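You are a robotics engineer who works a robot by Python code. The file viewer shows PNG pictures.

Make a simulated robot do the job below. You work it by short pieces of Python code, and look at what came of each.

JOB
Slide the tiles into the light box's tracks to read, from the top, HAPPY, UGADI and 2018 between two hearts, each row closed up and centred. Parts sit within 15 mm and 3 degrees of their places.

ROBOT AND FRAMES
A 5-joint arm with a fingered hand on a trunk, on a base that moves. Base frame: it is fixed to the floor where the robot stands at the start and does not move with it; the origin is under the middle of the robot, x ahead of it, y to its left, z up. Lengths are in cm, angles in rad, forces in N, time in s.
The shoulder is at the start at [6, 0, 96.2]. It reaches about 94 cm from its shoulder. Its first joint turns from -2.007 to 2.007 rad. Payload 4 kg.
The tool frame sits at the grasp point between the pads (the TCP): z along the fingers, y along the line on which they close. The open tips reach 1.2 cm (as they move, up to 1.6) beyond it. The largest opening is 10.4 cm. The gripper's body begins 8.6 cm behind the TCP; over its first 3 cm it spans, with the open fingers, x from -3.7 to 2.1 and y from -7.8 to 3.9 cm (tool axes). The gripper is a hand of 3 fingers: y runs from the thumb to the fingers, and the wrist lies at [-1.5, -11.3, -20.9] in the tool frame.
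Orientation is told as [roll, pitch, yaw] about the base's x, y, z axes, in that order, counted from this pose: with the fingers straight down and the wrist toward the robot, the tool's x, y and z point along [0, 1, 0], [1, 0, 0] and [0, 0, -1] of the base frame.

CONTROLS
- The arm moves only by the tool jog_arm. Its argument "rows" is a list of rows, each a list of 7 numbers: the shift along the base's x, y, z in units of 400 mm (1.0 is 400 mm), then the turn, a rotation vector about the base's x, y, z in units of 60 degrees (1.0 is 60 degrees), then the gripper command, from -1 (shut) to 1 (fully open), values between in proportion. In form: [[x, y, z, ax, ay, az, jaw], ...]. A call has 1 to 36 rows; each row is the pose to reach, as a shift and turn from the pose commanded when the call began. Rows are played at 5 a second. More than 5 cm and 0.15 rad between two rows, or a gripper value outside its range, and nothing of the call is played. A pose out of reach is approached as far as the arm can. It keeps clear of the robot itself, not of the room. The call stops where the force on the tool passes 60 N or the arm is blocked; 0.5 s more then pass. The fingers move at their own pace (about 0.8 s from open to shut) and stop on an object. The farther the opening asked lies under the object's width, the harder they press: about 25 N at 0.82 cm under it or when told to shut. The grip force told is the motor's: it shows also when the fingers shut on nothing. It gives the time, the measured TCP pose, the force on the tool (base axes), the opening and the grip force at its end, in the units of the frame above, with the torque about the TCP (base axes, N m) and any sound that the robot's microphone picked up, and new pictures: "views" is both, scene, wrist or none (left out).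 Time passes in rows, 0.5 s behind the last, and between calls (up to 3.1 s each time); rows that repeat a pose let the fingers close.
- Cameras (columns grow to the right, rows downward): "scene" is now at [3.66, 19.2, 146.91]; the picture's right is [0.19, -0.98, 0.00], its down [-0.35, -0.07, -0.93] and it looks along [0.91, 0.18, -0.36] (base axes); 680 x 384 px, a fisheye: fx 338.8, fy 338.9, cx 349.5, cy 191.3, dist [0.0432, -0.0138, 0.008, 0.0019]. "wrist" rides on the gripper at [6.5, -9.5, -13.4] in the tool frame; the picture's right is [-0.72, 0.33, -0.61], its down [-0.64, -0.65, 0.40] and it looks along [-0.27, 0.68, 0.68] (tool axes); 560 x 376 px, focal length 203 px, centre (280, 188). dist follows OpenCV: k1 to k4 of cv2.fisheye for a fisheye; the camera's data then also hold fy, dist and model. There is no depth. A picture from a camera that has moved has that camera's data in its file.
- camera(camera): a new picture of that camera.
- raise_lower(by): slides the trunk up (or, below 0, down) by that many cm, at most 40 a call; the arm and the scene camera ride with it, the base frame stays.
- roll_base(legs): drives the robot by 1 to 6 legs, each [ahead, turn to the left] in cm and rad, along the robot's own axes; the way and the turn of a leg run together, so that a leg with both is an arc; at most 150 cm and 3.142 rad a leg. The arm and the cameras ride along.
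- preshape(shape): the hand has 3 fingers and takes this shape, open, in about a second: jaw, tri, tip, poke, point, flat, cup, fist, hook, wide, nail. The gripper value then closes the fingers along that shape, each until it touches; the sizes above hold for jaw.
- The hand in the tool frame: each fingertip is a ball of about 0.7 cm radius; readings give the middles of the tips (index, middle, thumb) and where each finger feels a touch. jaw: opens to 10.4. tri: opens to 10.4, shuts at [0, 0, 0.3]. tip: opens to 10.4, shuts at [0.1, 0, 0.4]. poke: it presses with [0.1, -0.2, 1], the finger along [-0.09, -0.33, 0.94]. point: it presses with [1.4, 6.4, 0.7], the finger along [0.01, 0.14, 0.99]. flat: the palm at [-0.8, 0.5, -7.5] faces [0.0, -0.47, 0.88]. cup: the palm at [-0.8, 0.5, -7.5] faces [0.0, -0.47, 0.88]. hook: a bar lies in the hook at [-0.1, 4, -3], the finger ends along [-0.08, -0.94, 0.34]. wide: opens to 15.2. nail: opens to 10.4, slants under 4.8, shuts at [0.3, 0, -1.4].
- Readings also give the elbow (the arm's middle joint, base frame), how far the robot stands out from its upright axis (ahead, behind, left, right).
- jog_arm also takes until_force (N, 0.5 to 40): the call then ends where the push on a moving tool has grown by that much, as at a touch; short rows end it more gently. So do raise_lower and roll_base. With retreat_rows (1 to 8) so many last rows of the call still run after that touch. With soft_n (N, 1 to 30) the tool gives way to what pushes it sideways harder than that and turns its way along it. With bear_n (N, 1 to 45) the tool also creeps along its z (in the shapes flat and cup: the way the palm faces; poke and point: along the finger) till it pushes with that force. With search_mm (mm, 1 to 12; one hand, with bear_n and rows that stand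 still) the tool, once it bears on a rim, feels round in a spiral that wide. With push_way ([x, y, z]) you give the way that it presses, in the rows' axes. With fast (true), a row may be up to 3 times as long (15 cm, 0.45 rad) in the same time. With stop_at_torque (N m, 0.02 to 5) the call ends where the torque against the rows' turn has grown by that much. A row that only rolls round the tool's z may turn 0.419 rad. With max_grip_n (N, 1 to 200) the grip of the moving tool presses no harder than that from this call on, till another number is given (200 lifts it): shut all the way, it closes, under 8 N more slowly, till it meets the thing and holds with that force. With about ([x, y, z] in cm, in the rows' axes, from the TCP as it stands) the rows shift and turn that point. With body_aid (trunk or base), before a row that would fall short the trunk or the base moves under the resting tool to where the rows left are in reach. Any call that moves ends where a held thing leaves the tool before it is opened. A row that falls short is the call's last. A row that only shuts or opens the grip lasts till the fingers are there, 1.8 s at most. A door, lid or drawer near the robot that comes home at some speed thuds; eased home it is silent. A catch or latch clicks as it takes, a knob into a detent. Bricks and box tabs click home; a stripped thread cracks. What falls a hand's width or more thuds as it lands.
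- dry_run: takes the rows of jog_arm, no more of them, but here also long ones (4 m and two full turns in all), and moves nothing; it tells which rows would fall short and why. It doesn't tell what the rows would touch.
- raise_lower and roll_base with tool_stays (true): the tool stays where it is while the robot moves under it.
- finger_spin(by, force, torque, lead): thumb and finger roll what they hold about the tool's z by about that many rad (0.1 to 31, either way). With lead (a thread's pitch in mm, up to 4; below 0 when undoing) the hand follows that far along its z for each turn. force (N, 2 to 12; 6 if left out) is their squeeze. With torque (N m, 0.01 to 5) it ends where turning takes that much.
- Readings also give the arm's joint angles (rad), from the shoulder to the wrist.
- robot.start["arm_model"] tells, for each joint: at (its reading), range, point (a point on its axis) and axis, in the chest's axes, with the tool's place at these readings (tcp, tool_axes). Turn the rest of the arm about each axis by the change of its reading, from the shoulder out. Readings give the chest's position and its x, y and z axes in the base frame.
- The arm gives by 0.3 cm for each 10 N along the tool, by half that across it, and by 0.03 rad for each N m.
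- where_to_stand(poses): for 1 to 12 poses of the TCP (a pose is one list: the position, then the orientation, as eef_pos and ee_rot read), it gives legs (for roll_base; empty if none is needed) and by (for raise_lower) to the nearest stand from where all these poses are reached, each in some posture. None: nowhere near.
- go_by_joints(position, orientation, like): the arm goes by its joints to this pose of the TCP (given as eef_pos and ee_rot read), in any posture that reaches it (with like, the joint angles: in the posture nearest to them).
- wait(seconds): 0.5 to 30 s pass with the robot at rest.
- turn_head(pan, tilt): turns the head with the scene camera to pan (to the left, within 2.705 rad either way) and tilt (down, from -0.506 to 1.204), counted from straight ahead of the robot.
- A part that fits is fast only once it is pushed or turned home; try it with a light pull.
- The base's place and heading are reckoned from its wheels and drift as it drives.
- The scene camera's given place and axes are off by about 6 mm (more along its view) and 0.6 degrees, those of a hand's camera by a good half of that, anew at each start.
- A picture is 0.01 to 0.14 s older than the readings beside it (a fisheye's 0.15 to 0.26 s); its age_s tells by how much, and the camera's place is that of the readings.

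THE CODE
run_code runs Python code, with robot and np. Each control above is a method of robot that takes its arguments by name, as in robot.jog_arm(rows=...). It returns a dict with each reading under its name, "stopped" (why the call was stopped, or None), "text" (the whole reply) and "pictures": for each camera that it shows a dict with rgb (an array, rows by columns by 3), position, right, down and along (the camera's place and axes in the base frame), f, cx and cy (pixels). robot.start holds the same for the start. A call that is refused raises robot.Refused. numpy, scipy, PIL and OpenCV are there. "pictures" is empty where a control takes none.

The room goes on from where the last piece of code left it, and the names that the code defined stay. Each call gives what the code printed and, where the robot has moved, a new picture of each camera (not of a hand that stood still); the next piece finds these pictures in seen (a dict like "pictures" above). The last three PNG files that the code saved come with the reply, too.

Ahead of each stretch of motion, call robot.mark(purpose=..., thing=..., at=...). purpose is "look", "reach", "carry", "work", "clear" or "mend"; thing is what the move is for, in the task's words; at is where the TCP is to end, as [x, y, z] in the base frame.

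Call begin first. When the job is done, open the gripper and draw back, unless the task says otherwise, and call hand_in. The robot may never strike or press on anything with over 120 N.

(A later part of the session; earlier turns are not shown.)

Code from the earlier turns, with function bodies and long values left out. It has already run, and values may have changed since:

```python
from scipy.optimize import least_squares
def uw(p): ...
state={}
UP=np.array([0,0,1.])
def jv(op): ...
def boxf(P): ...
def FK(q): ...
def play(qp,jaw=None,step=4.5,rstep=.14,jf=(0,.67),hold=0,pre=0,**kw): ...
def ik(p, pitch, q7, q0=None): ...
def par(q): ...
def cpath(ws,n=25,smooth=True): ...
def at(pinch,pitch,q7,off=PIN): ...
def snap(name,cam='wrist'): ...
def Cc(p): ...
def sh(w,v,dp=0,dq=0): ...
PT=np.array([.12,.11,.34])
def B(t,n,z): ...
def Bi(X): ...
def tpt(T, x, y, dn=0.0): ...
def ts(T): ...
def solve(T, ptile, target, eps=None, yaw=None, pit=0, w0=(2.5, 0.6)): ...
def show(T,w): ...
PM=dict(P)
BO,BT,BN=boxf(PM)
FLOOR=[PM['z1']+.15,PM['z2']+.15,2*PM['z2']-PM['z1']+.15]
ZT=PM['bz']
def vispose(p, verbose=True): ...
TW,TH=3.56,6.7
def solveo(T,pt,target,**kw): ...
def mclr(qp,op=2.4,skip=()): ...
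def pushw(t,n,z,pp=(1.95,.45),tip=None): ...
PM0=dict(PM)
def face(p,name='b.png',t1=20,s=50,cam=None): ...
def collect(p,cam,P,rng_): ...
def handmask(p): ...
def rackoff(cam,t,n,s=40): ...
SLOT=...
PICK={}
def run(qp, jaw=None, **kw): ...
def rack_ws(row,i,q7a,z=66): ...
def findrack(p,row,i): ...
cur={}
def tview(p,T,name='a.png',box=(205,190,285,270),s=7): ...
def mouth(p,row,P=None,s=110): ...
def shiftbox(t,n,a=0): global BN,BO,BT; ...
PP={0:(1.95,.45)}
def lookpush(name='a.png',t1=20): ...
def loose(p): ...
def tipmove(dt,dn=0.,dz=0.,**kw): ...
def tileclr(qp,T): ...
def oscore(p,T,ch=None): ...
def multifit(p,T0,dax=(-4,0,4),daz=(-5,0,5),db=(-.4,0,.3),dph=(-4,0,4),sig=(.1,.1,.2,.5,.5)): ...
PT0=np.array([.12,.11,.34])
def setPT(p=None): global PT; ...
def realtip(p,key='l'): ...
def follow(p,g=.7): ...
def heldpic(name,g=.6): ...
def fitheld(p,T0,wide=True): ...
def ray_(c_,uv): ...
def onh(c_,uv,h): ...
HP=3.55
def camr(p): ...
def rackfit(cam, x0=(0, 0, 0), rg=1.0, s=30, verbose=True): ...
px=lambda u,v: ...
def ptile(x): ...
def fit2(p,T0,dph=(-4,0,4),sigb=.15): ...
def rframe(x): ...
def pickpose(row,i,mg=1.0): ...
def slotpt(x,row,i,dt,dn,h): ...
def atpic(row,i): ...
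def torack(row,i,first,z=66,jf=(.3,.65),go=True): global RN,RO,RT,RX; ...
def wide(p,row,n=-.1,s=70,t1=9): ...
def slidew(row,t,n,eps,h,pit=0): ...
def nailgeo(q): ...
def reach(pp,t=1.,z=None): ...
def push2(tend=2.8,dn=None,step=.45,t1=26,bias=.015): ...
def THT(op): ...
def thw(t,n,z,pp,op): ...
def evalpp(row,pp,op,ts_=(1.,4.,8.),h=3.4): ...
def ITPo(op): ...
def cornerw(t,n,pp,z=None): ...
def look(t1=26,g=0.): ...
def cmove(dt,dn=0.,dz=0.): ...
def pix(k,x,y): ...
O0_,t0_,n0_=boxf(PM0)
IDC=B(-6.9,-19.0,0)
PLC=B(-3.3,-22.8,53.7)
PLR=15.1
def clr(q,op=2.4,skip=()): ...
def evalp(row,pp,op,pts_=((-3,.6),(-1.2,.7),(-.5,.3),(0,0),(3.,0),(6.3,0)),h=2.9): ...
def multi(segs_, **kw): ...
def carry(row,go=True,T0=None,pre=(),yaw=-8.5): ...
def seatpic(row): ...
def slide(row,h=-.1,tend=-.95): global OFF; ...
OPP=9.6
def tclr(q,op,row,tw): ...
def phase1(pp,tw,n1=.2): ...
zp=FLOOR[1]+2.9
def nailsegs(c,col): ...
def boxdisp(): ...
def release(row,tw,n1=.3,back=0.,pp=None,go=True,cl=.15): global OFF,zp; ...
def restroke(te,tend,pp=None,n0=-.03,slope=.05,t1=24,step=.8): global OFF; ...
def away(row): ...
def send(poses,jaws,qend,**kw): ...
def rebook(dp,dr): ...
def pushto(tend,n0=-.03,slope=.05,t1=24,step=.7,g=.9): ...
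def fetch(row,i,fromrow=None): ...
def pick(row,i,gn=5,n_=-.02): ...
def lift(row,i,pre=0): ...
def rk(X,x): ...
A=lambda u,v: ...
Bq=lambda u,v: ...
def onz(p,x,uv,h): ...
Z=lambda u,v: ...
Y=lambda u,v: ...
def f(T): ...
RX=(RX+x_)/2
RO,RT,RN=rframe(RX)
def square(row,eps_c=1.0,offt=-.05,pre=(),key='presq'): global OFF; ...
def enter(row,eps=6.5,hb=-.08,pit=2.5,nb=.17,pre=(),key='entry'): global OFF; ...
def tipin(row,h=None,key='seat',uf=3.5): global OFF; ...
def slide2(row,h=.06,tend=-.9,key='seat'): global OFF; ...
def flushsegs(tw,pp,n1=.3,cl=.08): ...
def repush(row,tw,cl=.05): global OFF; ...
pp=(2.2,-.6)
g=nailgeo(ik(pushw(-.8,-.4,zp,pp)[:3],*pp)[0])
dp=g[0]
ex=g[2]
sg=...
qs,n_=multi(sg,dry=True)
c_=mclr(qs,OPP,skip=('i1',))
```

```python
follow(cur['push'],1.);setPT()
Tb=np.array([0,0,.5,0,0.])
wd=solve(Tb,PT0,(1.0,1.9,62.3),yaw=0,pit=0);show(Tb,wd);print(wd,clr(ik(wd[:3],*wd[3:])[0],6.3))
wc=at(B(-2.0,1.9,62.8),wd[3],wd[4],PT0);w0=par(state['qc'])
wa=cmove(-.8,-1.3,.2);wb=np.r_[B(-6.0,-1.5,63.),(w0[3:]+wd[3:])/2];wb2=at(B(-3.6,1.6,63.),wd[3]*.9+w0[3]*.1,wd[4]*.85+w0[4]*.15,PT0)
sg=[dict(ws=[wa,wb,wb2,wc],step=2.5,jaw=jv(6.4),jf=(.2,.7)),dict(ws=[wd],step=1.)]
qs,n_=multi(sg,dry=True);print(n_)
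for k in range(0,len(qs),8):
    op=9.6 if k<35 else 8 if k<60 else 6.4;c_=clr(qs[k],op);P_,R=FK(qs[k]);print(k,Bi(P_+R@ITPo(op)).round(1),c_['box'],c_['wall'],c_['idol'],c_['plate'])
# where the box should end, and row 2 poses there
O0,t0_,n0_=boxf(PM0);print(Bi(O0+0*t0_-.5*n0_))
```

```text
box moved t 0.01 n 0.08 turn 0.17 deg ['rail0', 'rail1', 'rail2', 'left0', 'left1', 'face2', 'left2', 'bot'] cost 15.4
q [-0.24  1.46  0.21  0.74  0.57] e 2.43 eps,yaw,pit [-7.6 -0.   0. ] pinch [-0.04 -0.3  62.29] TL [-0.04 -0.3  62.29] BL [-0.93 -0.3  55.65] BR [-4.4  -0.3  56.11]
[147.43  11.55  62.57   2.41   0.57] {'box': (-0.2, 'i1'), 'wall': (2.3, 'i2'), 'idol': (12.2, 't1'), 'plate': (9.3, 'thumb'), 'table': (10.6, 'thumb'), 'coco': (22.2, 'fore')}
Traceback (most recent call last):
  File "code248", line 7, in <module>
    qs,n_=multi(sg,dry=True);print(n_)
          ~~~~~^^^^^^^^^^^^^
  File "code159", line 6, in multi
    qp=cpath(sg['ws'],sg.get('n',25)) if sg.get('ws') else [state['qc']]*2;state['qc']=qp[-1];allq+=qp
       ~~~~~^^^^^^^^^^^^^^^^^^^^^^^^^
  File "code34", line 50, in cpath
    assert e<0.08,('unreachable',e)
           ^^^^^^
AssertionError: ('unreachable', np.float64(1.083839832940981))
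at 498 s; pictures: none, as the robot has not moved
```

```python
res_=[]
for z in (60.5,62.3):
  for S_ in np.arange(2.0,2.7,.05):
    for q7 in np.arange(.2,1.3,.05):
        w=at(B(1.0,1.9,z),S_,q7,PT0);q,e=ik(w[:3],*w[3:])
        if e>.03 or q[2]<.38:continue
        R=FK(q)[1];y=R[:,1];c_=clr(q,6.4,skip=('i1','thumb'))
        res_.append((np.degrees(np.arccos(y@BN)),z,round(S_,2),round(q7,2),q.round(2).tolist(),np.round([y@BT,y[2]],2).tolist(),c_['box'],c_['wall']))
res_.sort(key=lambda x:x[0])
for z in (60.5,62.3):
    for x_ in [v for v in res_ if v[1]==z][:6]:print(x_)
```

```text
(np.float64(7.677231842430713), 60.5, np.float64(2.25), np.float64(0.65), [-0.24, 1.4, 0.46, 0.39, 0.65], [-0.06, 0.12], (0.7, 'i3'), (1.4, 'i3'))
(np.float64(7.9240320920210054), 60.5, np.float64(2.25), np.float64(0.6), [-0.24, 1.41, 0.44, 0.41, 0.6], [-0.03, 0.13], (0.4, 'i3'), (1.5, 'i3'))
(np.float64(8.057196541041758), 60.5, np.float64(2.25), np.float64(0.7), [-0.24, 1.39, 0.48, 0.38, 0.7], [-0.1, 0.1], (1.0, 'i3'), (1.3, 'i3'))
(np.float64(8.749412367003012), 60.5, np.float64(2.25), np.float64(0.55), [-0.24, 1.42, 0.41, 0.42, 0.55], [0.01, 0.15], (0.1, 'i3'), (1.6, 'i3'))
(np.float64(8.979545292936523), 60.5, np.float64(2.25), np.float64(0.75), [-0.24, 1.38, 0.51, 0.37, 0.75], [-0.14, 0.08], (1.3, 'i3'), (1.3, 'i3'))
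(np.float64(10.009019374526785), 60.5, np.float64(2.2), np.float64(0.65), [-0.24, 1.34, 0.6, 0.26, 0.65], [-0.07, 0.16], (0.7, 'i3'), (1.6, 'i3'))
(np.float64(7.677288154391329), 62.3, np.float64(2.25), np.float64(0.65), [-0.24, 1.36, 0.48, 0.41, 0.65], [-0.06, 0.12], (0.7, 'i3'), (0.6, 'i2'))
(np.float64(7.924055814954088), 62.3, np.float64(2.25), np.float64(0.6), [-0.24, 1.37, 0.46, 0.42, 0.6], [-0.03, 0.13], (0.4, 'i3'), (0.6, 'i2'))
(np.float64(8.057279938699185), 62.3, np.float64(2.25), np.float64(0.7), [-0.24, 1.35, 0.5, 0.39, 0.7], [-0.1, 0.1], (1.0, 'i3'), (0.6, 'i2'))
(np.float64(8.749405422215851), 62.3, np.float64(2.25), np.float64(0.55), [-0.24, 1.38, 0.43, 0.44, 0.55], [0.01, 0.15], (0.1, 'i3'), (0.7, 'i2'))
(np.float64(8.97964625271563), 62.3, np.float64(2.25), np.float64(0.75), [-0.24, 1.34, 0.53, 0.38, 0.75], [-0.14, 0.08], (1.3, 'i3'), (0.6, 'i2'))
(np.float64(10.009064634925057), 62.3, np.float64(2.2), np.float64(0.65), [-0.24, 1.31, 0.61, 0.28, 0.65], [-0.07, 0.16], (0.7, 'i3'), (0.7, 'i2'))
at 498 s; pictures: none, as the robot has not moved
```

```python
zg=60.8;wd=at(B(1.05,1.9,zg),2.25,.72,PT0);yd=FK(ik(wd[:3],*wd[3:])[0])[1][:,1];print(yd@BT,yd[2])
wc=at(B(-2.0,1.9,zg+.4),wd[3],wd[4],PT0);w0=par(state['qc'])
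wa=cmove(-.8,-1.3,.2);wb=np.r_[B(-6.0,-1.8,61.8),(w0[3:]+wd[3:])/2];wb2=at(B(-3.8,1.3,zg+.8),wd[3]*.9+w0[3]*.1,wd[4]*.85+w0[4]*.15,PT0)
sg=[dict(ws=[wa,wb,wb2,wc],step=2.5,jaw=jv(6.4),jf=(.2,.7)),dict(ws=[wd],step=1.)]
qs,n_=multi(sg,dry=True);print(n_)
for k in range(0,len(qs),6):
    op=9.6 if k<35 else 8 if k<60 else 6.4;c_=clr(qs[k],op);P_,R=FK(qs[k]);print(k,Bi(P_+R@ITPo(op)).round(1),c_['box'],c_['wall'],c_['idol'],c_['plate'],qs[k][2].round(2))
Oe=O0-.1*t0_-.5*n0_;Le=B(22.3,0,0)-2.2*t0_;te=(Le-Oe);te[2]=0;te/=np.linalg.norm(te);ne=np.cross(te,UP);ne*=np.sign(ne@BN);print('end turn %.1f'%np.degrees(np.arcsin(np.cross(t0_,te)[2])))
Xe=Oe+1.05*te+1.9*ne;Xe[2]=zg
def f(x):
    w=at(Xe,x[0],x[1],PT0);y=FK(ik(w[:3],*w[3:])[0])[1][:,1];return [y@te-yd@BT,y[2]-yd[2]]
x_=least_squares(f,wd[3:]).x;we=at(Xe,*x_,PT0);print(we,ik(we[:3],*we[3:]),Bi(Xe))
```

```text
-0.11448265289424375 0.08930461727188725
18
0 [ 6.1 -1.  61.5] (1.0, 'i1') (10.4, 'i1') (2.9, 'cam') (5.7, 'thumb') 0.97
6 [ 5.9 -1.4 61.5] (1.4, 'i1') (10.7, 'i1') (2.9, 'cam') (5.6, 'thumb') 1.0
12 [ 5.6 -1.8 61.6] (1.8, 'i1') (11.0, 'i1') (3.0, 'cam') (5.5, 'thumb') 1.04
18 [ 5.4 -2.1 61.6] (2.2, 'i1') (11.2, 'i1') (3.0, 'cam') (5.4, 'thumb') 1.06
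24 [ 5.3 -2.3 61.7] (2.3, 'i1') (11.4, 'i1') (3.0, 'cam') (5.4, 'thumb') 1.08
30 [ 4.4 -1.9 62. ] (1.9, 'i1') (10.6, 'i1') (3.6, 'cam') (5.6, 'thumb') 1.09
36 [ 1.2 -0.8 62.3] (0.6, 'i1') (8.6, 'i1') (4.6, 'cam') (6.3, 'thumb') 1.09
42 [-1.8  1.1 62.6] (0.7, 'i2') (5.9, 'i2') (5.9, 'cam') (6.8, 'thumb') 1.07
48 [-4.   2.4 62.7] (3.2, 'i2') (3.2, 'mid') (7.3, 'cam') (7.3, 'thumb') 1.06
54 [-4.5  2.7 62.7] (3.9, 'i1') (2.6, 'mid') (8.2, 'cam') (7.2, 'thumb') 1.05
60 [-4.6  2.7 62.4] (4.1, 'i1') (1.9, 'mid') (9.2, 'cam') (8.1, 'thumb') 1.01
66 [-4.4  3.7 62.3] (4.0, 'i1') (1.0, 'mid') (10.3, 'cam') (8.5, 'thumb') 0.93
72 [-4.1  4.6 62.2] (3.8, 'i1') (0.2, 'mid') (11.4, 't3') (9.1, 'thumb') 0.85
78 [-3.9  5.2 62.1] (3.6, 'thumb') (-0.3, 'i3') (11.9, 't3') (9.5, 'thumb') 0.8
84 [-3.6  5.3 62. ] (3.1, 'thumb') (-0.5, 'i3') (11.9, 'p3') (9.6, 'thumb') 0.77
90 [-3.3  5.5 61.8] (2.5, 'thumb') (-0.4, 'mid') (11.7, 'p3') (9.6, 'thumb') 0.75
96 [-2.9  5.6 61.6] (2.0, 'thumb') (-0.4, 'mid') (11.5, 'p3') (9.6, 'thumb') 0.72
102 [-2.5  5.6 61.4] (1.6, 'thumb') (-0.2, 'mid') (11.3, 'p3') (9.6, 'thumb') 0.7
108 [-1.7  5.6 61.3] (1.3, 'thumb') (0.4, 'palm') (11.2, 'p3') (9.6, 'thumb') 0.65
114 [-1.   5.6 61.2] (1.2, 'thumb') (0.5, 'palm') (11.0, 'p3') (9.5, 'thumb') 0.61
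120 [-0.2  5.6 61.1] (1.2, 'thumb') (0.7, 'palm') (10.9, 'p3') (9.5, 'thumb') 0.56
126 [ 0.6  5.6 61. ] (1.0, 'i3') (1.3, 'i3') (10.8, 'p3') (9.5, 'thumb') 0.49
Traceback (most recent call last):
  File "code250", line 8, in <module>
    Oe=O0-.1*t0_-.5*n0_;Le=B(22.3,0,0)-2.2*t0_;te=(Le-Oe);te[2]=0;te/=np.linalg.norm(te);ne=np.cross(te,UP);ne*=np.sign(ne@BN);print('end turn %.1f'%np.degrees(np.arcsin(np.cross(t0_,te)[2])))
       ^^
NameError: name 'O0' is not defined
at 498 s; pictures: none, as the robot has not moved
```

```python
O0,t0_,n0_=boxf(PM0)
zg=60.1;wd=at(B(1.05,1.8,zg),2.25,.72,PT0);yd=FK(ik(wd[:3],*wd[3:])[0])[1][:,1]
wc=at(B(-1.3,1.65,zg-.5),wd[3],wd[4],PT0);w0=par(state['qc'])
wa=cmove(-.8,-1.3,.1);wb=np.r_[B(-5.2,-2.2,59.6),(w0[3:]+wd[3:])/2];wb2=at(B(-2.8,.7,zg-.8),wd[3]*.9+w0[3]*.1,wd[4]*.85+w0[4]*.15,PT0)
sg=[dict(ws=[wa,wb,wb2,wc],step=2.5,jaw=jv(6.2),jf=(.2,.7)),dict(ws=[wd],step=1.)]
qs,n_=multi(sg,dry=True);print(n_)
for k in range(24,len(qs),6):
    op=9.6 if k<35 else 8 if k<60 else 6.2;c_=clr(qs[k],op);P_,R=FK(qs[k]);print(k,Bi(P_+R@ITPo(op)).round(1),c_['box'],c_['wall'],c_['idol'],c_['plate'],qs[k][2].round(2))
Oe=O0-.1*t0_-.5*n0_;Le=B(22.3,0,0)-2.2*t0_;te=(Le-Oe);te[2]=0;te/=np.linalg.norm(te);ne=np.cross(te,UP);ne*=np.sign(ne@BN);print('end turn %.1f'%np.degrees(np.arcsin(np.cross(t0_,te)[2])))
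Xe=Oe+1.05*te+1.8*ne;Xe[2]=zg
def f(x):
    w=at(Xe,x[0],x[1],PT0);y=FK(ik(w[:3],*w[3:])[0])[1][:,1];return [y@te-yd@BT,y[2]-yd[2]]
x_=least_squares(f,wd[3:]).x;we=at(Xe,*x_,PT0);print(we,ik(we[:3],*we[3:]),Bi(Xe))
```

```text
17
24 [ 5.3 -2.3 61.6] (2.3, 'i1') (11.4, 'i1') (2.9, 'cam') (5.3, 'thumb') 1.08
30 [ 4.5 -1.9 61.5] (1.9, 'i1') (10.8, 'i1') (3.1, 'cam') (5.2, 'thumb') 1.09
36 [ 1.5 -0.9 61.1] (0.8, 'i1') (9.1, 'mid') (3.5, 'cam') (5.2, 'thumb') 1.08
42 [-1.2  0.8 60.8] (0.0, 'i2') (6.6, 'i2') (4.2, 'cam') (5.2, 'thumb') 1.07
48 [-3.2  1.9 60.5] (2.4, 'i2') (3.8, 'mid') (5.1, 'cam') (5.3, 'thumb') 1.06
54 [-3.7  2.3 60.4] (3.1, 'i2') (3.3, 'mid') (6.0, 'cam') (5.2, 'thumb') 1.05
60 [-3.8  2.2 60.1] (3.3, 'i2') (2.7, 'mid') (6.9, 'cam') (6.1, 'thumb') 1.0
66 [-3.5  3.1 60. ] (3.1, 'i1') (2.0, 'mid') (8.1, 'cam') (6.6, 'thumb') 0.93
72 [-3.1  4.  59.9] (2.8, 'i1') (1.5, 'mid') (9.3, 'cam') (7.2, 'thumb') 0.84
78 [-2.8  4.5 59.8] (2.6, 'i1') (1.2, 'mid') (9.8, 'p3') (7.6, 'thumb') 0.79
84 [-2.6  4.7 59.8] (2.4, 'thumb') (1.1, 'palm') (9.8, 'p3') (7.8, 'thumb') 0.76
90 [-2.3  4.9 59.8] (2.0, 'thumb') (0.9, 'palm') (9.9, 'p3') (8.1, 'thumb') 0.73
96 [-2.1  5.1 59.8] (1.5, 'thumb') (0.7, 'palm') (10.0, 'p3') (8.3, 'thumb') 0.7
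102 [-1.8  5.3 59.9] (1.2, 'thumb') (0.6, 'palm') (10.0, 'p3') (8.6, 't1') 0.67
108 [-1.2  5.3 60. ] (1.0, 'thumb') (0.7, 'palm') (10.0, 'p3') (8.7, 't1') 0.64
114 [-0.6  5.4 60.1] (1.0, 'thumb') (0.8, 'palm') (10.1, 'p3') (8.8, 'thumb') 0.6
120 [-0.   5.4 60.2] (1.0, 'i1') (0.8, 'palm') (10.1, 'p3') (8.9, 'thumb') 0.55
126 [ 0.6  5.4 60.3] (0.9, 'i1') (1.4, 'i3') (10.2, 'p3') (9.1, 't1') 0.5
end turn -2.6
[143.58  11.18  60.27   2.15   0.89] (array([-0.23,  1.15,  1.05, -0.04,  0.89]), np.float64(0.0106797836012834)) [-1.28 -1.1  60.1 ]
at 498 s; pictures: none, as the robot has not moved
```

```python
mix=lambda f:w0[3:]*(1-f)+wd[3:]*f
wa2=at(B(-.3,-1.9,61.),*mix(.2),ITPo(9.));wb=at(B(-3.1,1.0,60.3),*mix(.5),ITPo(7.8))
sg=[dict(ws=[wa,wa2,wb,wb2,wc],step=2.5,jaw=jv(6.2),jf=(.15,.75)),dict(ws=[wd],step=1.)]
qs,n_=multi(sg,dry=True);print(n_);cs=[]
for k in range(10,len(qs),3):
    for op in ((9.6,8.5) if k<55 else (9.,7.) if k<85 else (7.,6.2) if k<105 else (6.2,)):cs.append(clr(qs[k],op))
c_={k:min(c[k] for c in cs) for k in cs[0]};print(c_);assert min(v[0] for v in c_.values())>.45
robot.mark(purpose='mend',thing='draw the light box back to its place',at=[float(x) for x in wd[:3]])
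r=multi(sg);p=snap('box');follow(p,0);vispose(p);print(r['fingertips'],[Bi(p['vp']+p['vR']@np.array(t)).round(2) for t in r['fingertips']])
```

```text
17
{'box': (0.9, 'i1'), 'wall': (0.6, 'palm'), 'idol': (2.9, 'cam'), 'plate': (3.9, 'thumb'), 'table': (6.1, 'thumb'), 'coco': (20.0, 'fore')}
17 rows t 501.9 | err [ 0.05 -0.04 -0.19] [-6.  1.  5.] F [-0.5, -0.3, 0.0] T [0.0, -0.01, -0.02] op 6.47 grip 0.0 chest 81.25 []
box moved t 0.07 n -0.01 turn -0.18 deg ['rail0', 'rail1', 'rail2', 'face0', 'bot'] cost 1.3
vision-cmd (t,n,z) [-0.08  0.06 -0.12] rot [-7.  1.  7.] edges 5 cost 2.9
[[0.08, 3.7, 0.38], [-0.85, -0.42, -4.66], [0.04, -3.91, 0.37]] [array([ 0.58,  5.42, 60.26]), array([-2.3 ,  0.63, 63.72]), array([ 1.35, -2.11, 59.54])]
at 502 s; pictures: scene, wrist
```

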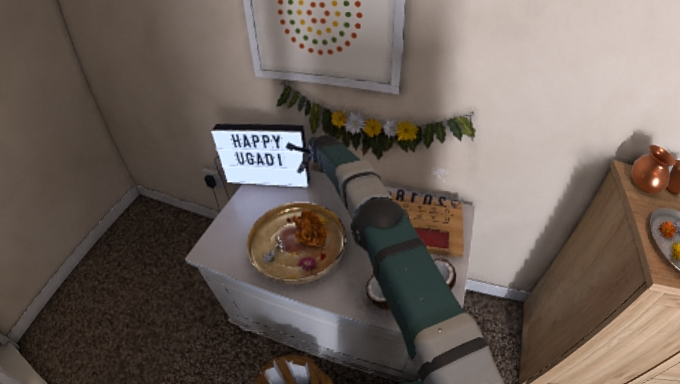

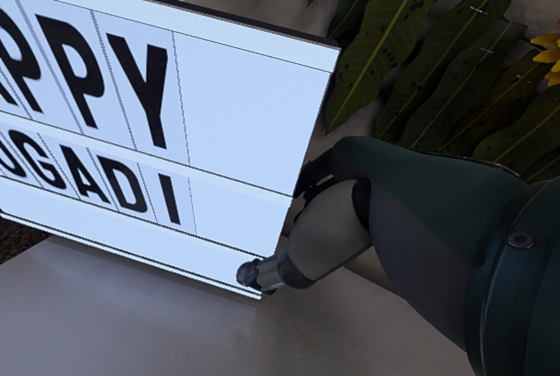

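```python
q=state['qc'];r=send([FK(q)],[-1],q,max_grip_n=5);t=r.get('touch');assert t and t[0] and t[2],t
qp=cpath([we]);print(mclr(qp,3.8,skip=('i1','thumb','t1','i2','i3','t2')))
robot.mark(purpose='mend',thing='draw the light box back to its place',at=[float(x) for x in we[:3]])
r=play(qp,step=.45,rstep=.04,until_force=8,hold=1)
def setbox(O,t):
    global BO,BT,BN
    PM['bx'],PM['by']=O[:2];PM['ba']+=np.arcsin(np.cross(BT,t)[2]);BO,BT,BN=boxf(PM)
old=dict(PM);setbox(Oe,te);print(BT,te)
p=snap('box');follow(p,1.);follow(p,1.);vispose(p);boxdisp()
```

```text
1 rows t 504.2 | err [-0.02 -0.02 -0.09] [-7. -2.  4.] F [-0.1, -1.2, 0.0] T [0.01, 0.0, -0.01] op 3.37 grip 4.8 chest 81.25 ['mean force: [-0.03, -0.03, -0.05]', 'touch: [[-0.01, 2.15, 0.46], -, [-0.02, -1.94, 0.4]]']
{'wall': (1.1, 'palm'), 'idol': (7.0, 'p3'), 'plate': (7.7, 't1'), 'table': (8.1, 'thumb'), 'coco': (19.8, 'fore'), 'box': (1.1, 'mid')}
12 rows t 506.7 | err [ 0.13 -0.01 -0.11] [-8.  4.  6.] F [0.5, 0.1, -0.3] T [0.0, 0.03, 0.0] op 3.34 grip 5.1 chest 81.25 ['touch: [[0.01, 2.04, 0.38], -, [0.01, -1.86, 0.41]]']
[0.63 0.78 0.  ] [0.63 0.78 0.  ]
box moved t 0.12 n -0.03 turn -0.22 deg ['rail0', 'rail1', 'rail2', 'back', 'face0', 'face1', 'face2', 'left2', 'bot'] cost 7.5
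box moved t 0.00 n -0.00 turn 0.00 deg ['rail0', 'rail1', 'rail2', 'back', 'face0', 'face1', 'face2', 'left2', 'bot'] cost 7.5
vision-cmd (t,n,z) [ 0.04  0.17 -0.1 ] rot [-8.  3.  6.] edges 9 cost 7.3
box from start: end t 0.02 n -0.53, middle t -0.10 n 0.22, turn -2.9
at 507 s; pictures: scene, wrist
```

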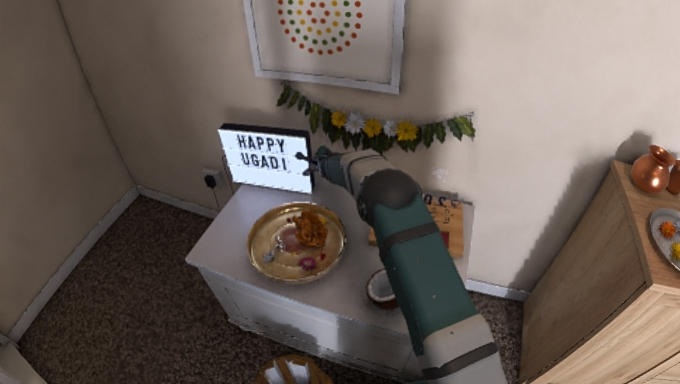

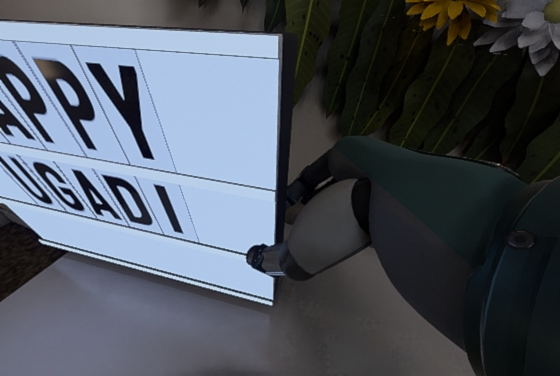

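```python
for h in (3.0,3.6):
  for S_ in (2.3,2.4,2.5,2.6,2.7):
    for q7 in (-.5,-.65,-.8,-.9,-1.0,-1.15):
        o=evalp(2,(S_,q7),OPP,pts_=((-3,1.2),(-1.2,1.2),(-.7,.9),(-.5,0),(0,0),(3.,0),(4.6,0)),h=h)
        if o and min(v[0] for v in o[0].values())>.4:print(h,S_,q7,{k:v for k,v in o[0].items() if k in('box','idol','plate','table')},[round(float(o[1][k][1])) for k in (4,6)],o[1][4][0].round(2),round(o[1][4][2],2))
for mg in (1.0,.5):
    print([(round(pickpose(2,i,mg)[2][0],1)) for i in range(6)])
```

```text
3.0 2.5 -1.15 {'box': (0.7, 'i2'), 'idol': (1.4, 'cam'), 'plate': (4.5, 'i2'), 'table': (4.4, 'i1')} [61, 64] [0.38 0.8 ] 0.65
3.6 2.5 -1.15 {'box': (0.5, 'i2'), 'idol': (2.0, 'cam'), 'plate': (5.0, 'i2'), 'table': (5.0, 'i1')} [61, 64] [0.38 0.8 ] 0.65
[np.float64(33.7), np.float64(31.1), np.float64(29.4), np.float64(30.5), np.float64(28.4), np.float64(31.7)]
[np.float64(32.5), np.float64(29.6), np.float64(28.3), np.float64(29.4), np.float64(28.4), np.float64(31.7)]
at 507 s; pictures: none, as the robot has not moved
```

```python
for h in (3.6,4.3):
  for S_ in (2.4,2.5,2.6,2.7,2.8):
    for q7 in (-.6,-.8,-.95,-1.05,-1.15,-1.3):
        o=evalp(2,(S_,q7),OPP,pts_=((-3,1.2),(-1.2,1.2),(-.7,.9),(-.5,0),(0,0),(3.,0),(4.6,0)),h=h)
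        if o and min(v[0] for v in o[0].values())>-.8:print(h,S_,q7,{k:v for k,v in o[0].items() if k in('box','idol','plate')},[round(float(o[1][k][1])) for k in (4,6)],o[1][4][0].round(2),round(o[1][4][2],2))
print(Bi(IDC),Bi(PLC),PLR)
```

```text
3.6 2.4 -0.6 {'box': (0.1, 'i2'), 'idol': (0.7, 'cam'), 'plate': (1.3, 'thumb')} [52, 55] [0.14 0.87] 0.75
3.6 2.4 -0.8 {'box': (0.3, 'i2'), 'idol': (0.3, 'cam'), 'plate': (2.9, 'thumb')} [59, 62] [0.24 0.87] 0.71
3.6 2.4 -0.95 {'box': (0.5, 'i2'), 'idol': (0.1, 'cam'), 'plate': (4.2, 't1')} [64, 67] [0.31 0.86] 0.67
3.6 2.4 -1.05 {'box': (0.7, 'i2'), 'idol': (0.1, 'cam'), 'plate': (4.8, 'i2')} [66, 68] [0.35 0.84] 0.65
3.6 2.4 -1.15 {'box': (0.8, 'i2'), 'idol': (0.1, 'cam'), 'plate': (4.6, 'i2')} [67, 70] [0.4  0.83] 0.65
3.6 2.4 -1.3 {'box': (1.1, 'i2'), 'idol': (0.3, 'cam'), 'plate': (4.4, 'i2')} [70, 20] [0.47 0.79] 0.69
3.6 2.5 -0.6 {'box': (-0.2, 'i2'), 'idol': (2.5, 'cam'), 'plate': (2.2, 'thumb')} [47, 50] [0.12 0.84] 0.75
3.6 2.5 -0.8 {'box': (-0.0, 'i2'), 'idol': (2.2, 'cam'), 'plate': (3.6, 'thumb')} [52, 55] [0.22 0.84] 0.71
3.6 2.5 -0.95 {'box': (0.2, 'i2'), 'idol': (2.0, 'cam'), 'plate': (4.9, 'thumb')} [56, 59] [0.29 0.83] 0.66
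3.6 2.5 -1.05 {'box': (0.4, 'i2'), 'idol': (2.0, 'cam'), 'plate': (5.1, 'i2')} [59, 61] [0.34 0.82] 0.65
3.6 2.5 -1.15 {'box': (0.5, 'i2'), 'idol': (2.0, 'cam'), 'plate': (5.0, 'i2')} [61, 64] [0.38 0.8 ] 0.65
3.6 2.5 -1.3 {'box': (0.8, 'i2'), 'idol': (2.2, 'cam'), 'plate': (4.7, 'i2')} [65, 20] [0.45 0.77] 0.71
3.6 2.6 -0.6 {'box': (-0.5, 'i2'), 'idol': (4.3, 'cam'), 'plate': (3.2, 'thumb')} [32, 34] [0.1 0.8] 0.76
3.6 2.6 -0.8 {'box': (-0.3, 'i2'), 'idol': (4.0, 'cam'), 'plate': (4.5, 'thumb')} [41, 44] [0.19 0.8 ] 0.71
3.6 2.6 -0.95 {'box': (-0.1, 'i2'), 'idol': (3.8, 'cam'), 'plate': (5.4, 'i1')} [47, 50] [0.26 0.79] 0.66
3.6 2.6 -1.05 {'box': (0.0, 'i2'), 'idol': (3.8, 'cam'), 'plate': (5.4, 'i1')} [51, 53] [0.31 0.78] 0.65
3.6 2.6 -1.15 {'box': (0.2, 'i2'), 'idol': (3.9, 'cam'), 'plate': (5.3, 'i1')} [54, 57] [0.36 0.77] 0.67
3.6 2.6 -1.3 {'box': (0.5, 'i2'), 'idol': (4.1, 'cam'), 'plate': (5.0, 'i2')} [19, 20] [0.2  0.74] 0.72
4.3 2.4 -0.6 {'box': (0.1, 'i2'), 'idol': (1.4, 'cam'), 'plate': (1.8, 'thumb')} [52, 55] [0.14 0.87] 0.75
4.3 2.4 -0.8 {'box': (0.3, 'i2'), 'idol': (1.0, 'cam'), 'plate': (3.4, 'thumb')} [59, 62] [0.24 0.87] 0.71
4.3 2.4 -0.95 {'box': (0.5, 'i2'), 'idol': (0.8, 'cam'), 'plate': (4.7, 'thumb')} [64, 67] [0.31 0.86] 0.67
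4.3 2.4 -1.05 {'box': (0.7, 'i2'), 'idol': (0.8, 'cam'), 'plate': (5.3, 'i2')} [66, 68] [0.35 0.84] 0.65
4.3 2.4 -1.15 {'box': (0.8, 'i2'), 'idol': (0.8, 'cam'), 'plate': (5.1, 'i2')} [67, 70] [0.4  0.83] 0.65
4.3 2.4 -1.3 {'box': (1.0, 'i2'), 'idol': (1.0, 'cam'), 'plate': (4.9, 'i2')} [70, 20] [0.47 0.79] 0.69
4.3 2.5 -0.6 {'box': (-0.1, 'i2'), 'idol': (3.2, 'cam'), 'plate': (2.8, 'thumb')} [47, 50] [0.12 0.84] 0.75
4.3 2.5 -0.8 {'box': (0.0, 'i2'), 'idol': (2.9, 'cam'), 'plate': (4.2, 'thumb')} [52, 55] [0.22 0.84] 0.71
4.3 2.5 -0.95 {'box': (0.2, 'i2'), 'idol': (2.7, 'cam'), 'plate': (5.4, 'thumb')} [56, 59] [0.29 0.83] 0.66
4.3 2.5 -1.05 {'box': (0.4, 'i2'), 'idol': (2.7, 'cam'), 'plate': (5.5, 'i1')} [59, 61] [0.34 0.82] 0.65
4.3 2.5 -1.15 {'box': (0.5, 'i2'), 'idol': (2.7, 'cam'), 'plate': (5.5, 'i1')} [61, 64] [0.38 0.8 ] 0.65
4.3 2.5 -1.3 {'box': (0.7, 'i2'), 'idol': (2.9, 'cam'), 'plate': (5.2, 'i2')} [65, 20] [0.45 0.77] 0.71
4.3 2.6 -0.6 {'box': (-0.3, 'i2'), 'idol': (5.0, 'cam'), 'plate': (3.8, 'thumb')} [32, 34] [0.1 0.8] 0.76
4.3 2.6 -0.8 {'box': (-0.2, 'i2'), 'idol': (4.7, 'cam'), 'plate': (5.1, 'thumb')} [41, 44] [0.19 0.8 ] 0.71
4.3 2.6 -0.95 {'box': (-0.1, 'i2'), 'idol': (4.5, 'cam'), 'plate': (5.8, 'i1')} [47, 50] [0.26 0.79] 0.66
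4.3 2.6 -1.05 {'box': (0.1, 'i2'), 'idol': (4.5, 'cam'), 'plate': (5.7, 'i1')} [51, 53] [0.31 0.78] 0.65
4.3 2.6 -1.15 {'box': (0.2, 'i2'), 'idol': (4.6, 'cam'), 'plate': (5.6, 'i1')} [54, 57] [0.36 0.77] 0.67
4.3 2.6 -1.3 {'box': (0.5, 'i2'), 'idol': (4.8, 'cam'), 'plate': (5.5, 'i1')} [19, 20] [0.2  0.74] 0.72
[ -5.61 -17.92   0.  ] [ -2.17 -21.86  53.7 ] 15.1
at 507 s; pictures: none, as the robot has not moved
```

```python
OFF=np.zeros(3);zp_=FLOOR[2]+3.9
for pp in [(2.45,-.7),(2.45,-.8),(2.5,-.8),(2.5,-.9),(2.55,-1.0)]:
    g=nailgeo(ik(pushw(-.8,-.4,zp_,pp)[:3],*pp)[0]);dp=g[0];ex=g[2];o=[]
    for t,n in ((-3.1,.35),(-2.2,.3),(-ex-.02,-.02),(-ex-.33,-dp[1]+.25),(0,-dp[1]),(4.5,-dp[1])):
        w=pushw(t,n,zp_,pp);c_=clr(ik(w[:3],*w[3:])[0],OPP,skip=('i1',));o.append((c_['box'][0],c_['idol'][0],c_['plate'][0]))
    print(pp,'ramp %.0f'%g[1],dp.round(2),round(ex,2),'corner z %.2f'%g[3][2],o)
for ph in (30,34,38,42):
    T_=np.r_[np.radians([5.5,4.3,ph]),2.88,1.35]
    for w in (solveo(T_,tpt(T_,0,TH),(.44,.05,FLOOR[2]),eps=6.5,pit=2.5),solveo(T_,PT0,(-.9,-.03,FLOOR[2]+5.4),eps=2.6,pit=0)):
        print(ph,end=' ');show(T_,w);print('     ',clr(ik(w[:3],*w[3:])[0],.2))
print(ZT)
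```

```text
(2.45, -0.7) ramp 53 [0.17 0.86] 0.74 corner z -0.38 [(1.6, 1.6, 4.8), (0.7, 1.4, 4.5), (0.1, 1.3, 3.8), (0.8, 1.3, 3.5), (1.0, 1.3, 3.0), (1.0, 1.3, 2.4)]
(2.45, -0.8) ramp 57 [0.22 0.86] 0.72 corner z -0.36 [(1.6, 1.8, 5.6), (0.8, 1.5, 5.3), (0.3, 1.2, 4.7), (0.9, 1.2, 4.4), (1.1, 1.2, 3.9), (1.2, 1.2, 3.2)]
(2.5, -0.8) ramp 52 [0.21 0.84] 0.72 corner z -0.40 [(1.4, 2.5, 5.9), (0.6, 2.3, 5.6), (0.2, 2.1, 5.0), (0.8, 2.1, 4.7), (1.0, 2.1, 4.2), (1.0, 2.1, 3.5)]
(2.5, -0.9) ramp 54 [0.26 0.84] 0.69 corner z -0.39 [(1.5, 2.8, 6.2), (0.7, 2.5, 6.1), (0.3, 2.1, 5.8), (0.9, 2.1, 5.5), (1.2, 2.0, 5.1), (1.0, 2.0, 4.4)]
(2.55, -1.0) ramp 53 [0.29 0.81] 0.65 corner z -0.41 [(1.4, 3.9, 6.1), (0.7, 3.6, 6.1), (0.4, 3.1, 5.9), (0.9, 3.1, 5.5), (1.1, 2.9, 5.3), (0.9, 2.8, 5.6)]
30 q [-0.2   1.11  1.21 -0.08  0.86] e 0.01 eps,yaw,pit [6.5 0.5 2.5] pinch [-3.02 -0.15 56.43] TL [-0.31 -0.24 58.1 ] BL [ 0.45  0.06 51.45] BR [-3.03  0.09 51.05]
      {'box': (2.3, 'thumb'), 'wall': (5.2, 'i3'), 'idol': (5.4, 'p3'), 'plate': (5.0, 't1'), 'table': (4.7, 'thumb'), 'coco': (16.9, 'fore')}
30 q [-0.22  1.15  1.06  0.09  0.81] e 0.01 eps,yaw,pit [2.6 3.5 0. ] pinch [-0.89 -0.02 56.85] TL [ 1.92 -0.2  58.32] BL [ 2.22 -0.2  51.63] BR [-1.27  0.01 51.47]
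      {'box': (0.5, 'thumb'), 'wall': (4.6, 'palm'), 'idol': (6.0, 'p3'), 'plate': (5.4, 't1'), 'table': (5.1, 'thumb'), 'coco': (19.2, 'fore')}
34 q [-0.2   1.1   1.24 -0.15  0.94] e 0.01 eps,yaw,pit [ 6.5 -2.4  2.5] pinch [-3.02 -0.3  56.43] TL [-0.31 -0.24 58.1 ] BL [ 0.45  0.06 51.45] BR [-3.03 -0.09 51.04]
      {'box': (2.3, 'thumb'), 'wall': (5.6, 'i3'), 'idol': (4.8, 'p3'), 'plate': (4.8, 't1'), 'table': (4.7, 'thumb'), 'coco': (16.0, 'fore')}
34 q [-0.22  1.14  1.1   0.02  0.89] e 0.01 eps,yaw,pit [2.6 0.4 0. ] pinch [-0.89 -0.02 56.85] TL [ 1.92 -0.04 58.33] BL [ 2.23 -0.04 51.63] BR [-1.27 -0.02 51.47]
      {'box': (0.4, 'thumb'), 'wall': (4.9, 'i3'), 'idol': (5.4, 'p3'), 'plate': (5.3, 't1'), 'table': (5.1, 'thumb'), 'coco': (18.4, 'fore')}
38 q [-0.2   1.1   1.28 -0.22  1.01] e 0.01 eps,yaw,pit [ 6.5 -5.   2.5] pinch [-3.01 -0.43 56.42] TL [-0.31 -0.24 58.1 ] BL [ 0.45  0.06 51.45] BR [-3.02 -0.25 51.04]
      {'box': (2.3, 'thumb'), 'wall': (6.0, 'i3'), 'idol': (4.3, 'p3'), 'plate': (4.7, 't1'), 'table': (4.7, 'thumb'), 'coco': (14.9, 'wr')}
38 q [-0.22  1.14  1.14 -0.05  0.96] e 0.01 eps,yaw,pit [ 2.6 -2.4  0. ] pinch [-0.89 -0.02 56.85] TL [ 1.92  0.1  58.32] BL [ 2.23  0.1  51.63] BR [-1.27 -0.05 51.47]
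      {'box': (0.4, 'thumb'), 'wall': (5.2, 'i3'), 'idol': (4.8, 'p3'), 'plate': (5.3, 't1'), 'table': (5.1, 'thumb'), 'coco': (17.5, 'fore')}
42 q [-0.2   1.11  1.31 -0.3   1.08] e 0.01 eps,yaw,pit [ 6.5 -7.3  2.5] pinch [-2.99 -0.54 56.42] TL [-0.31 -0.24 58.1 ] BL [ 0.45  0.06 51.45] BR [-3.   -0.39 51.03]
      {'box': (2.3, 'thumb'), 'wall': (6.5, 'i3'), 'idol': (3.8, 'p3'), 'plate': (4.5, 't1'), 'table': (4.7, 'thumb'), 'coco': (13.7, 'wr')}
42 q [-0.22  1.13  1.18 -0.12  1.04] e 0.01 eps,yaw,pit [ 2.6 -4.9  0. ] pinch [-0.89 -0.02 56.85] TL [ 1.91  0.22 58.32] BL [ 2.22  0.22 51.63] BR [-1.27 -0.08 51.47]
      {'box': (0.4, 'thumb'), 'wall': (5.5, 'i3'), 'idol': (4.1, 'p3'), 'plate': (5.3, 't1'), 'table': (5.1, 'thumb'), 'coco': (16.5, 'fore')}
50.78645361410641
at 507 s; pictures: none, as the robot has not moved
```

```python
PP[2]=(2.52,-.92)
for i in range(6):PICK[2,i]=pickpose(2,i,.8)
def torack(row,i,first,z=66,jf=(.3,.65),go=True,pre=()):
    global RO,RT,RN,RX
    setPT();ws,wg=rack_ws(row,i,first[-1][4],z)
    sg=list(pre)+[dict(ws=first+ws,jaw=jv(2.5),jf=jf,rstep=.145)];qp,n_=multi(sg,dry=True);k=len(qp)-len(cpath(first+ws)) if not pre else len(qp)-25*len(first+ws)
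    c_=mclr(qp[k:],3.);print(n_,c_)
    low=min([min((FK(q)[0]+FK(q)[1]@np.array(t))[2] for t in([0,2,.4],[0,-2,.4])) for q in qp if uw(FK(q)[0])[0]<34]);print('lowest tip over the rack %.1f'%low)
    if not go:return
    assert min(v[0] for v in c_.values())>.4 and low>59.4
    robot.mark(purpose='reach',thing='tile '+SLOT[row][i][0],at=[float(x) for x in wg[:3]])
    r=multi(sg)
    assert not r['stopped']
    p=snap('pre');x,_=rackfit(Cc(p),RX);xr,fr=rackfit(camr(p),RX)
    assert np.linalg.norm(slotpt(x,row,i,0,0,0)-slotpt(RX,row,i,0,0,0))<.7
    RX=(RX+xr)/2;RO,RT,RN=rframe(RX)
    dz=(p['tp']-FK(p['qc'])[0])[2]
    wg=at(slotpt(x,row,i,1.05,-.03,HP-dz*.4+.02),wg[3],wg[4],PT)
    r=play(cpath([wg]),step=1.3);assert not r.get('touch')
    atpic(row,i)
w0=par(state['qc']);pre=[dict(jaw=jv(5.6),hold=2),dict(ws=[sh(w0,-2.6*BT)],step=1.4)]
first=[np.r_[B(-7,0.,62.5),2.3,.5],np.r_[B(-13,-3.5,65.5),2.6,-.7]]
torack(2,0,first,go=False,pre=pre);print(PICK[2,0][2])
```

```text
37 {'box': (0.9, 'thumb'), 'wall': (2.2, 'wr'), 'idol': (7.7, 'p3'), 'plate': (7.8, 't1'), 'table': (8.3, 'thumb'), 'coco': (11.9, 'i3')}
lowest tip over the rack 59.5
[32.55 31.46 -7.49  3.75]
at 507 s; pictures: none, as the robot has not moved
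```

```python
pre=[dict(jaw=jv(5.6),hold=1),dict(ws=[sh(w0,-2.6*BT)],step=1.5)]
torack(2,0,first,pre=pre)
```

```text
36 {'box': (0.9, 'thumb'), 'wall': (2.2, 'wr'), 'idol': (7.7, 'p3'), 'plate': (7.8, 't1'), 'table': (8.3, 'thumb'), 'coco': (11.9, 'i3')}
lowest tip over the rack 59.5
36 rows t 515.0 | err [-0.15 -0.06  0.  ] [ 1. -1.  8.] F [0.2, -0.3, 0.0] T [0.0, 0.02, -0.01] op 2.7 grip 0.2 chest 81.25 []
rack at t 1.25 n -1.66 turn 6.81 deg, 4 labels, rms 0.02
rack at t 1.11 n -1.78 turn 7.24 deg, 4 labels, rms 0.03
4 rows t 516.4 | err [-0.01 -0.08  0.13] [ 1. -2.  8.] F [0.3, 0.4, -0.2] T [-0.01, -0.03, -0.04] op 2.7 grip 0.0 chest 81.25 []
rack at t 1.09 n -1.70 turn 6.96 deg, 3 labels, rms 0.02
pinch from slot middle [1.2  0.02 3.57] read h 3.70 [0.08 1.98 0.46] [ 0.02 -2.08  0.31]
at 516 s; pictures: scene, wrist, a.png
```

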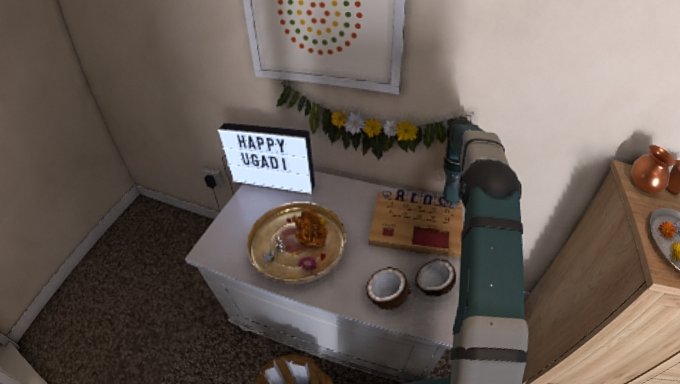

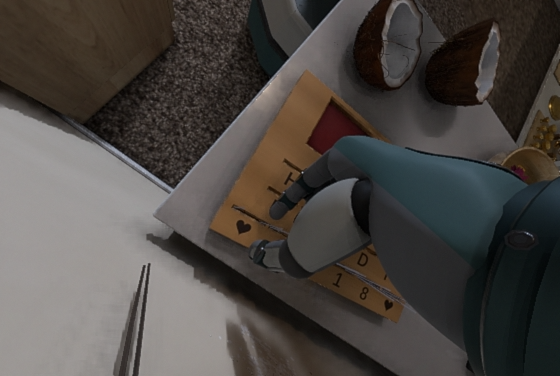

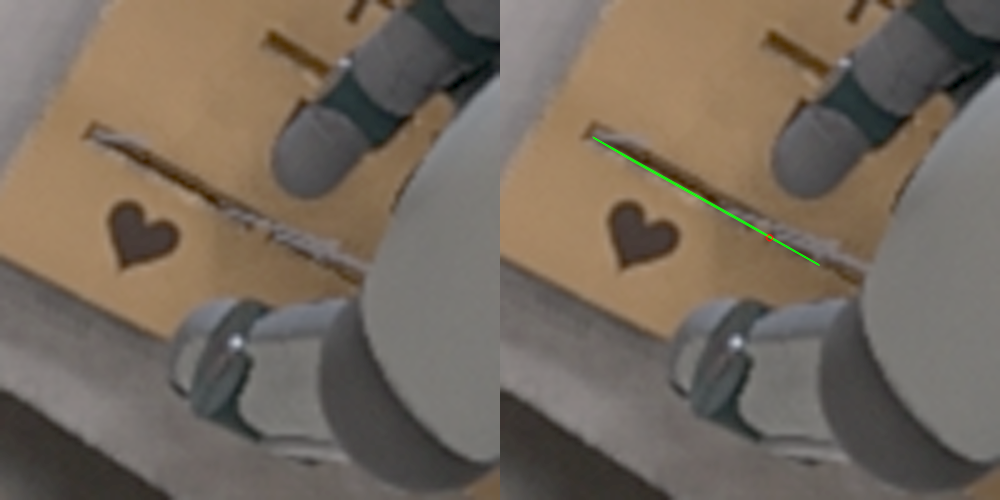

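```python
ok=pick(2,0);print(ok)
```

```text
cock [32.5 31.5 -7.4  3.7]
1 rows t 518.3 | err [-0.01 -0.06  0.12] [1. 1. 7.] F [-0.5, 0.0, 0.7] T [0.05, 0.02, 0.02] op 0.42 grip 5.2 chest 81.25 ['touch: [[0.0, 0.39, 0.54], -, [0.07, -0.58, -0.87]]']
[[0.11, 0.8, 0.46], [-0.86, -0.42, -5.27], [-0.05, -0.69, 0.17]] F_n -0.4
wall (0.7, 'wr')
9 rows t 520.5 | err [ 0.12 -0.01  0.01] [-1. -1.  7.] F [-0.2, 0.9, -0.7] T [0.03, -0.02, -0.01] op 0.25 grip 4.7 chest 81.25 ['touch: [[0.14, 0.06, 0.36], -, [0.16, -0.03, 0.26]]']
[[0.14, 0.59, 0.22], [-0.9, -0.15, -5.75], [0.1, -0.6, 0.14]]
rack at t 1.06 n -1.88 turn 7.33 deg, 8 labels, rms 0.02
True
at 520 s; pictures: scene, wrist, b.png
```

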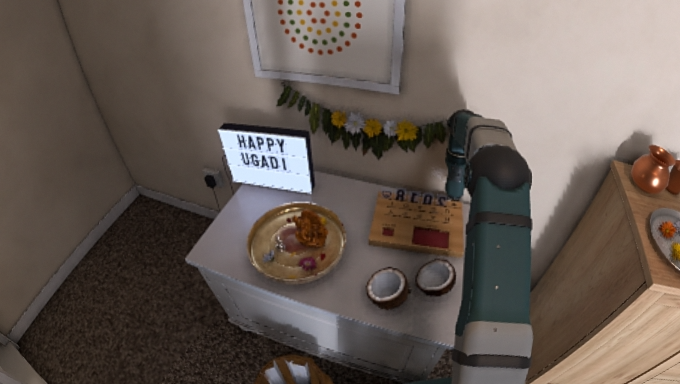

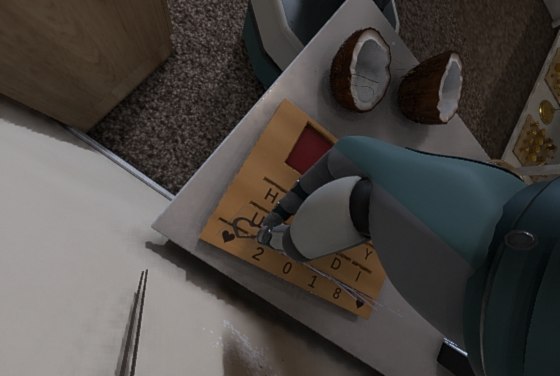

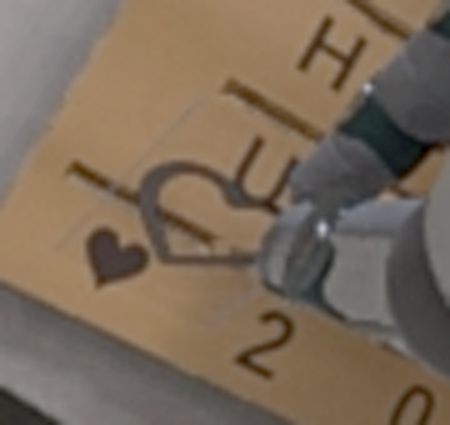

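```python
T0=np.r_[np.radians([4.7,4.0,cur['phi0']+2.5]),2.95,1.3]
carry(2,T0=T0,go=False)
w=par(state['qc']);pre=[sh(w,1.3*UP-1.3*RN)];carry(2,T0=T0,go=False,pre=pre);print(w,uw(w))
```

```text
{'box': (5.4, 'thumb'), 'wall': (2.6, 'i3'), 'idol': (7.6, 't3'), 'plate': (6.4, 't1'), 'table': (4.9, 'thumb'), 'coco': (12.9, 'i3')}
tile lowest 51.9 to other tiles (0.91, (2, 1, 0)) max t -1.09
not moved
{'box': (5.6, 'thumb'), 'wall': (2.6, 'i3'), 'idol': (7.7, 't3'), 'plate': (6.5, 't1'), 'table': (5.1, 'thumb'), 'coco': (12.6, 'i3')}
tile lowest 51.9 to other tiles (0.89, (2, 1, 26)) max t -1.09
not moved
[112.36 -22.24  61.6    3.24  -2.95] [ 9.25 37.06]
at 520 s; pictures: none, as the robot has not moved
```

```python
carry(2,T0=T0)
```

```text
{'box': (5.4, 'thumb'), 'wall': (2.6, 'i3'), 'idol': (7.6, 't3'), 'plate': (6.4, 't1'), 'table': (4.9, 'thumb'), 'coco': (12.9, 'i3')}
tile lowest 51.9 to other tiles (0.91, (2, 1, 0)) max t -1.09
33 rows t 527.4 | err [ 0.21 -0.13 -0.14] [-6.  5.  4.] F [-0.7, 0.6, 0.8] T [0.01, 0.0, -0.05] op 0.25 grip 4.4 chest 81.25 ['touch: [[0.07, 0.11, 0.25], -, [0.08, 0.01, 0.25]]']
box moved t 0.04 n 0.02 turn 0.00 deg ['rail0', 'rail1', 'rail2', 'back', 'face0', 'face1', 'face2', 'bot'] cost 2.5
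vision-cmd (t,n,z) [ 0.04  0.23 -0.08] rot [-5.  4.  5.] edges 8 cost 2.4
fit 50.8 ax 3.9 az 2.9 phi 6.9 a 2.92 b 1.02 {'L': 13.3, 'To': 7.2, 'Bo': 10.4, 'R': 2.9}
seen: eps,yaw,pit [30.8 -9.2  0.7] pinch [-6.42  0.99 56.7 ] {'TL': array([-4.47,  1.44, 59.06]), 'BL': array([-1.05,  1.53, 53.3 ]), 'BR': array([-4.01,  0.97, 51.53]), 'TR': array([-7.44,  0.88, 57.29])}
at 527 s; pictures: scene, wrist, a.png
```

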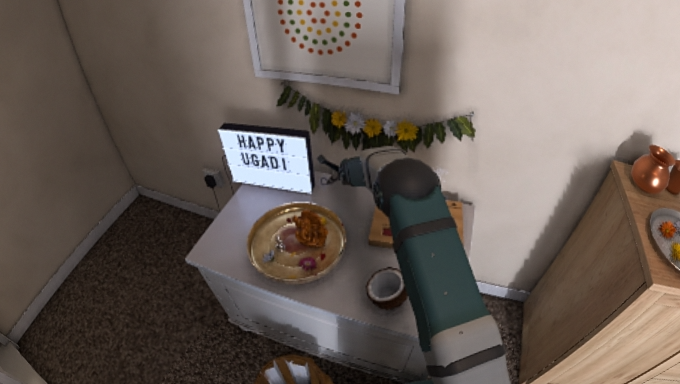

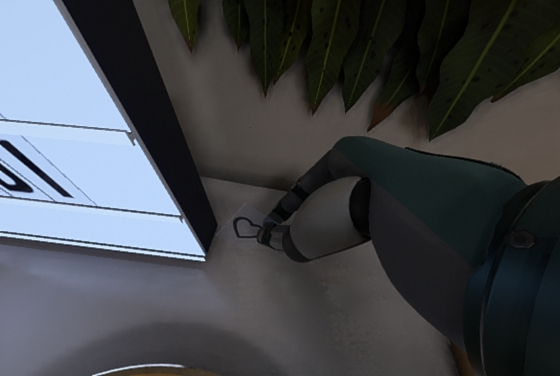

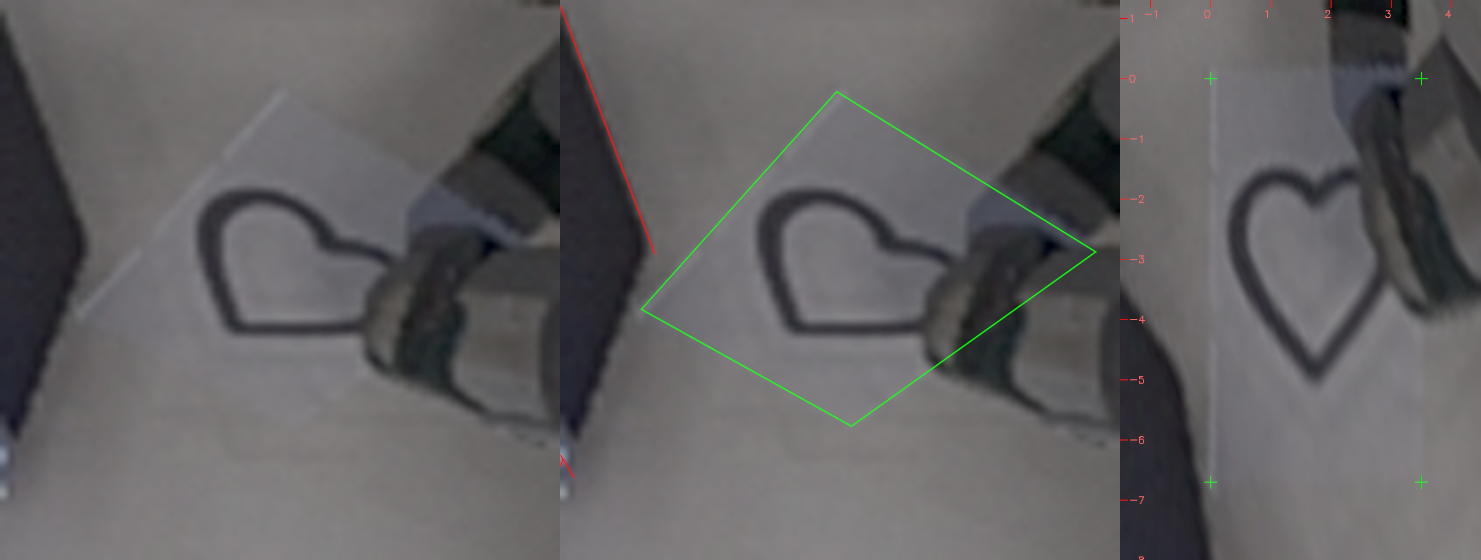

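```python
square(2,eps_c=2.)
```

```text
q [-0.19  1.11  1.07  0.13  0.97] e 0.01 eps,yaw,pit [ 2.  -6.7 -3.9] pinch [-3.03  1.38 58.99] TL [-0.18  1.79 60.09] BL [ 0.06  1.34 53.41] BR [-3.42  0.93 53.32]
expect ax 3.9 az 2.9 phi 32.8 a 2.92 b 1.02
16 {'box': (2.0, 'thumb'), 'wall': (2.5, 'i3'), 'idol': (5.3, 't3'), 'plate': (5.0, 't1'), 'table': (4.9, 'thumb'), 'coco': (16.5, 'wr')}
16 rows t 530.9 | err [0.11 0.09 0.13] [-2.  1.  4.] F [0.2, -0.1, 0.7] T [0.03, 0.02, -0.02] op 0.0 grip 4.6 chest 81.25 ['touch: [[0.08, 0.11, 0.31], -, [0.1, -0.02, 0.3]]']
box moved t 0.06 n -0.02 turn -0.03 deg ['rail0', 'rail1', 'rail2', 'back', 'face0', 'face1', 'bot'] cost 4.1
vision-cmd (t,n,z) [0.09 0.16 0.05] rot [-3.  2.  3.] edges 7 cost 4.0
fit 36.1 ax 7.8 az 5.9 phi 34.4 a 2.98 b 1.04 {'L': 1.0, 'To': 9.6, 'Bo': 10.5, 'R': 2.0}
glyph ax 7.4 az 5.9 phi 33.9 a 2.99 b 1.03 n 173 of 641 mad 0.12
seen: eps,yaw,pit [5.  0.9 2. ] pinch [-3.76 -0.98 57.46] {'TL': array([-0.87, -1.06, 58.75]), 'BL': array([-0.29, -0.83, 52.08]), 'BR': array([-3.78, -0.78, 51.78]), 'TR': array([-4.36, -1.01, 58.45])}
at 531 s; pictures: scene, wrist, a.png
```

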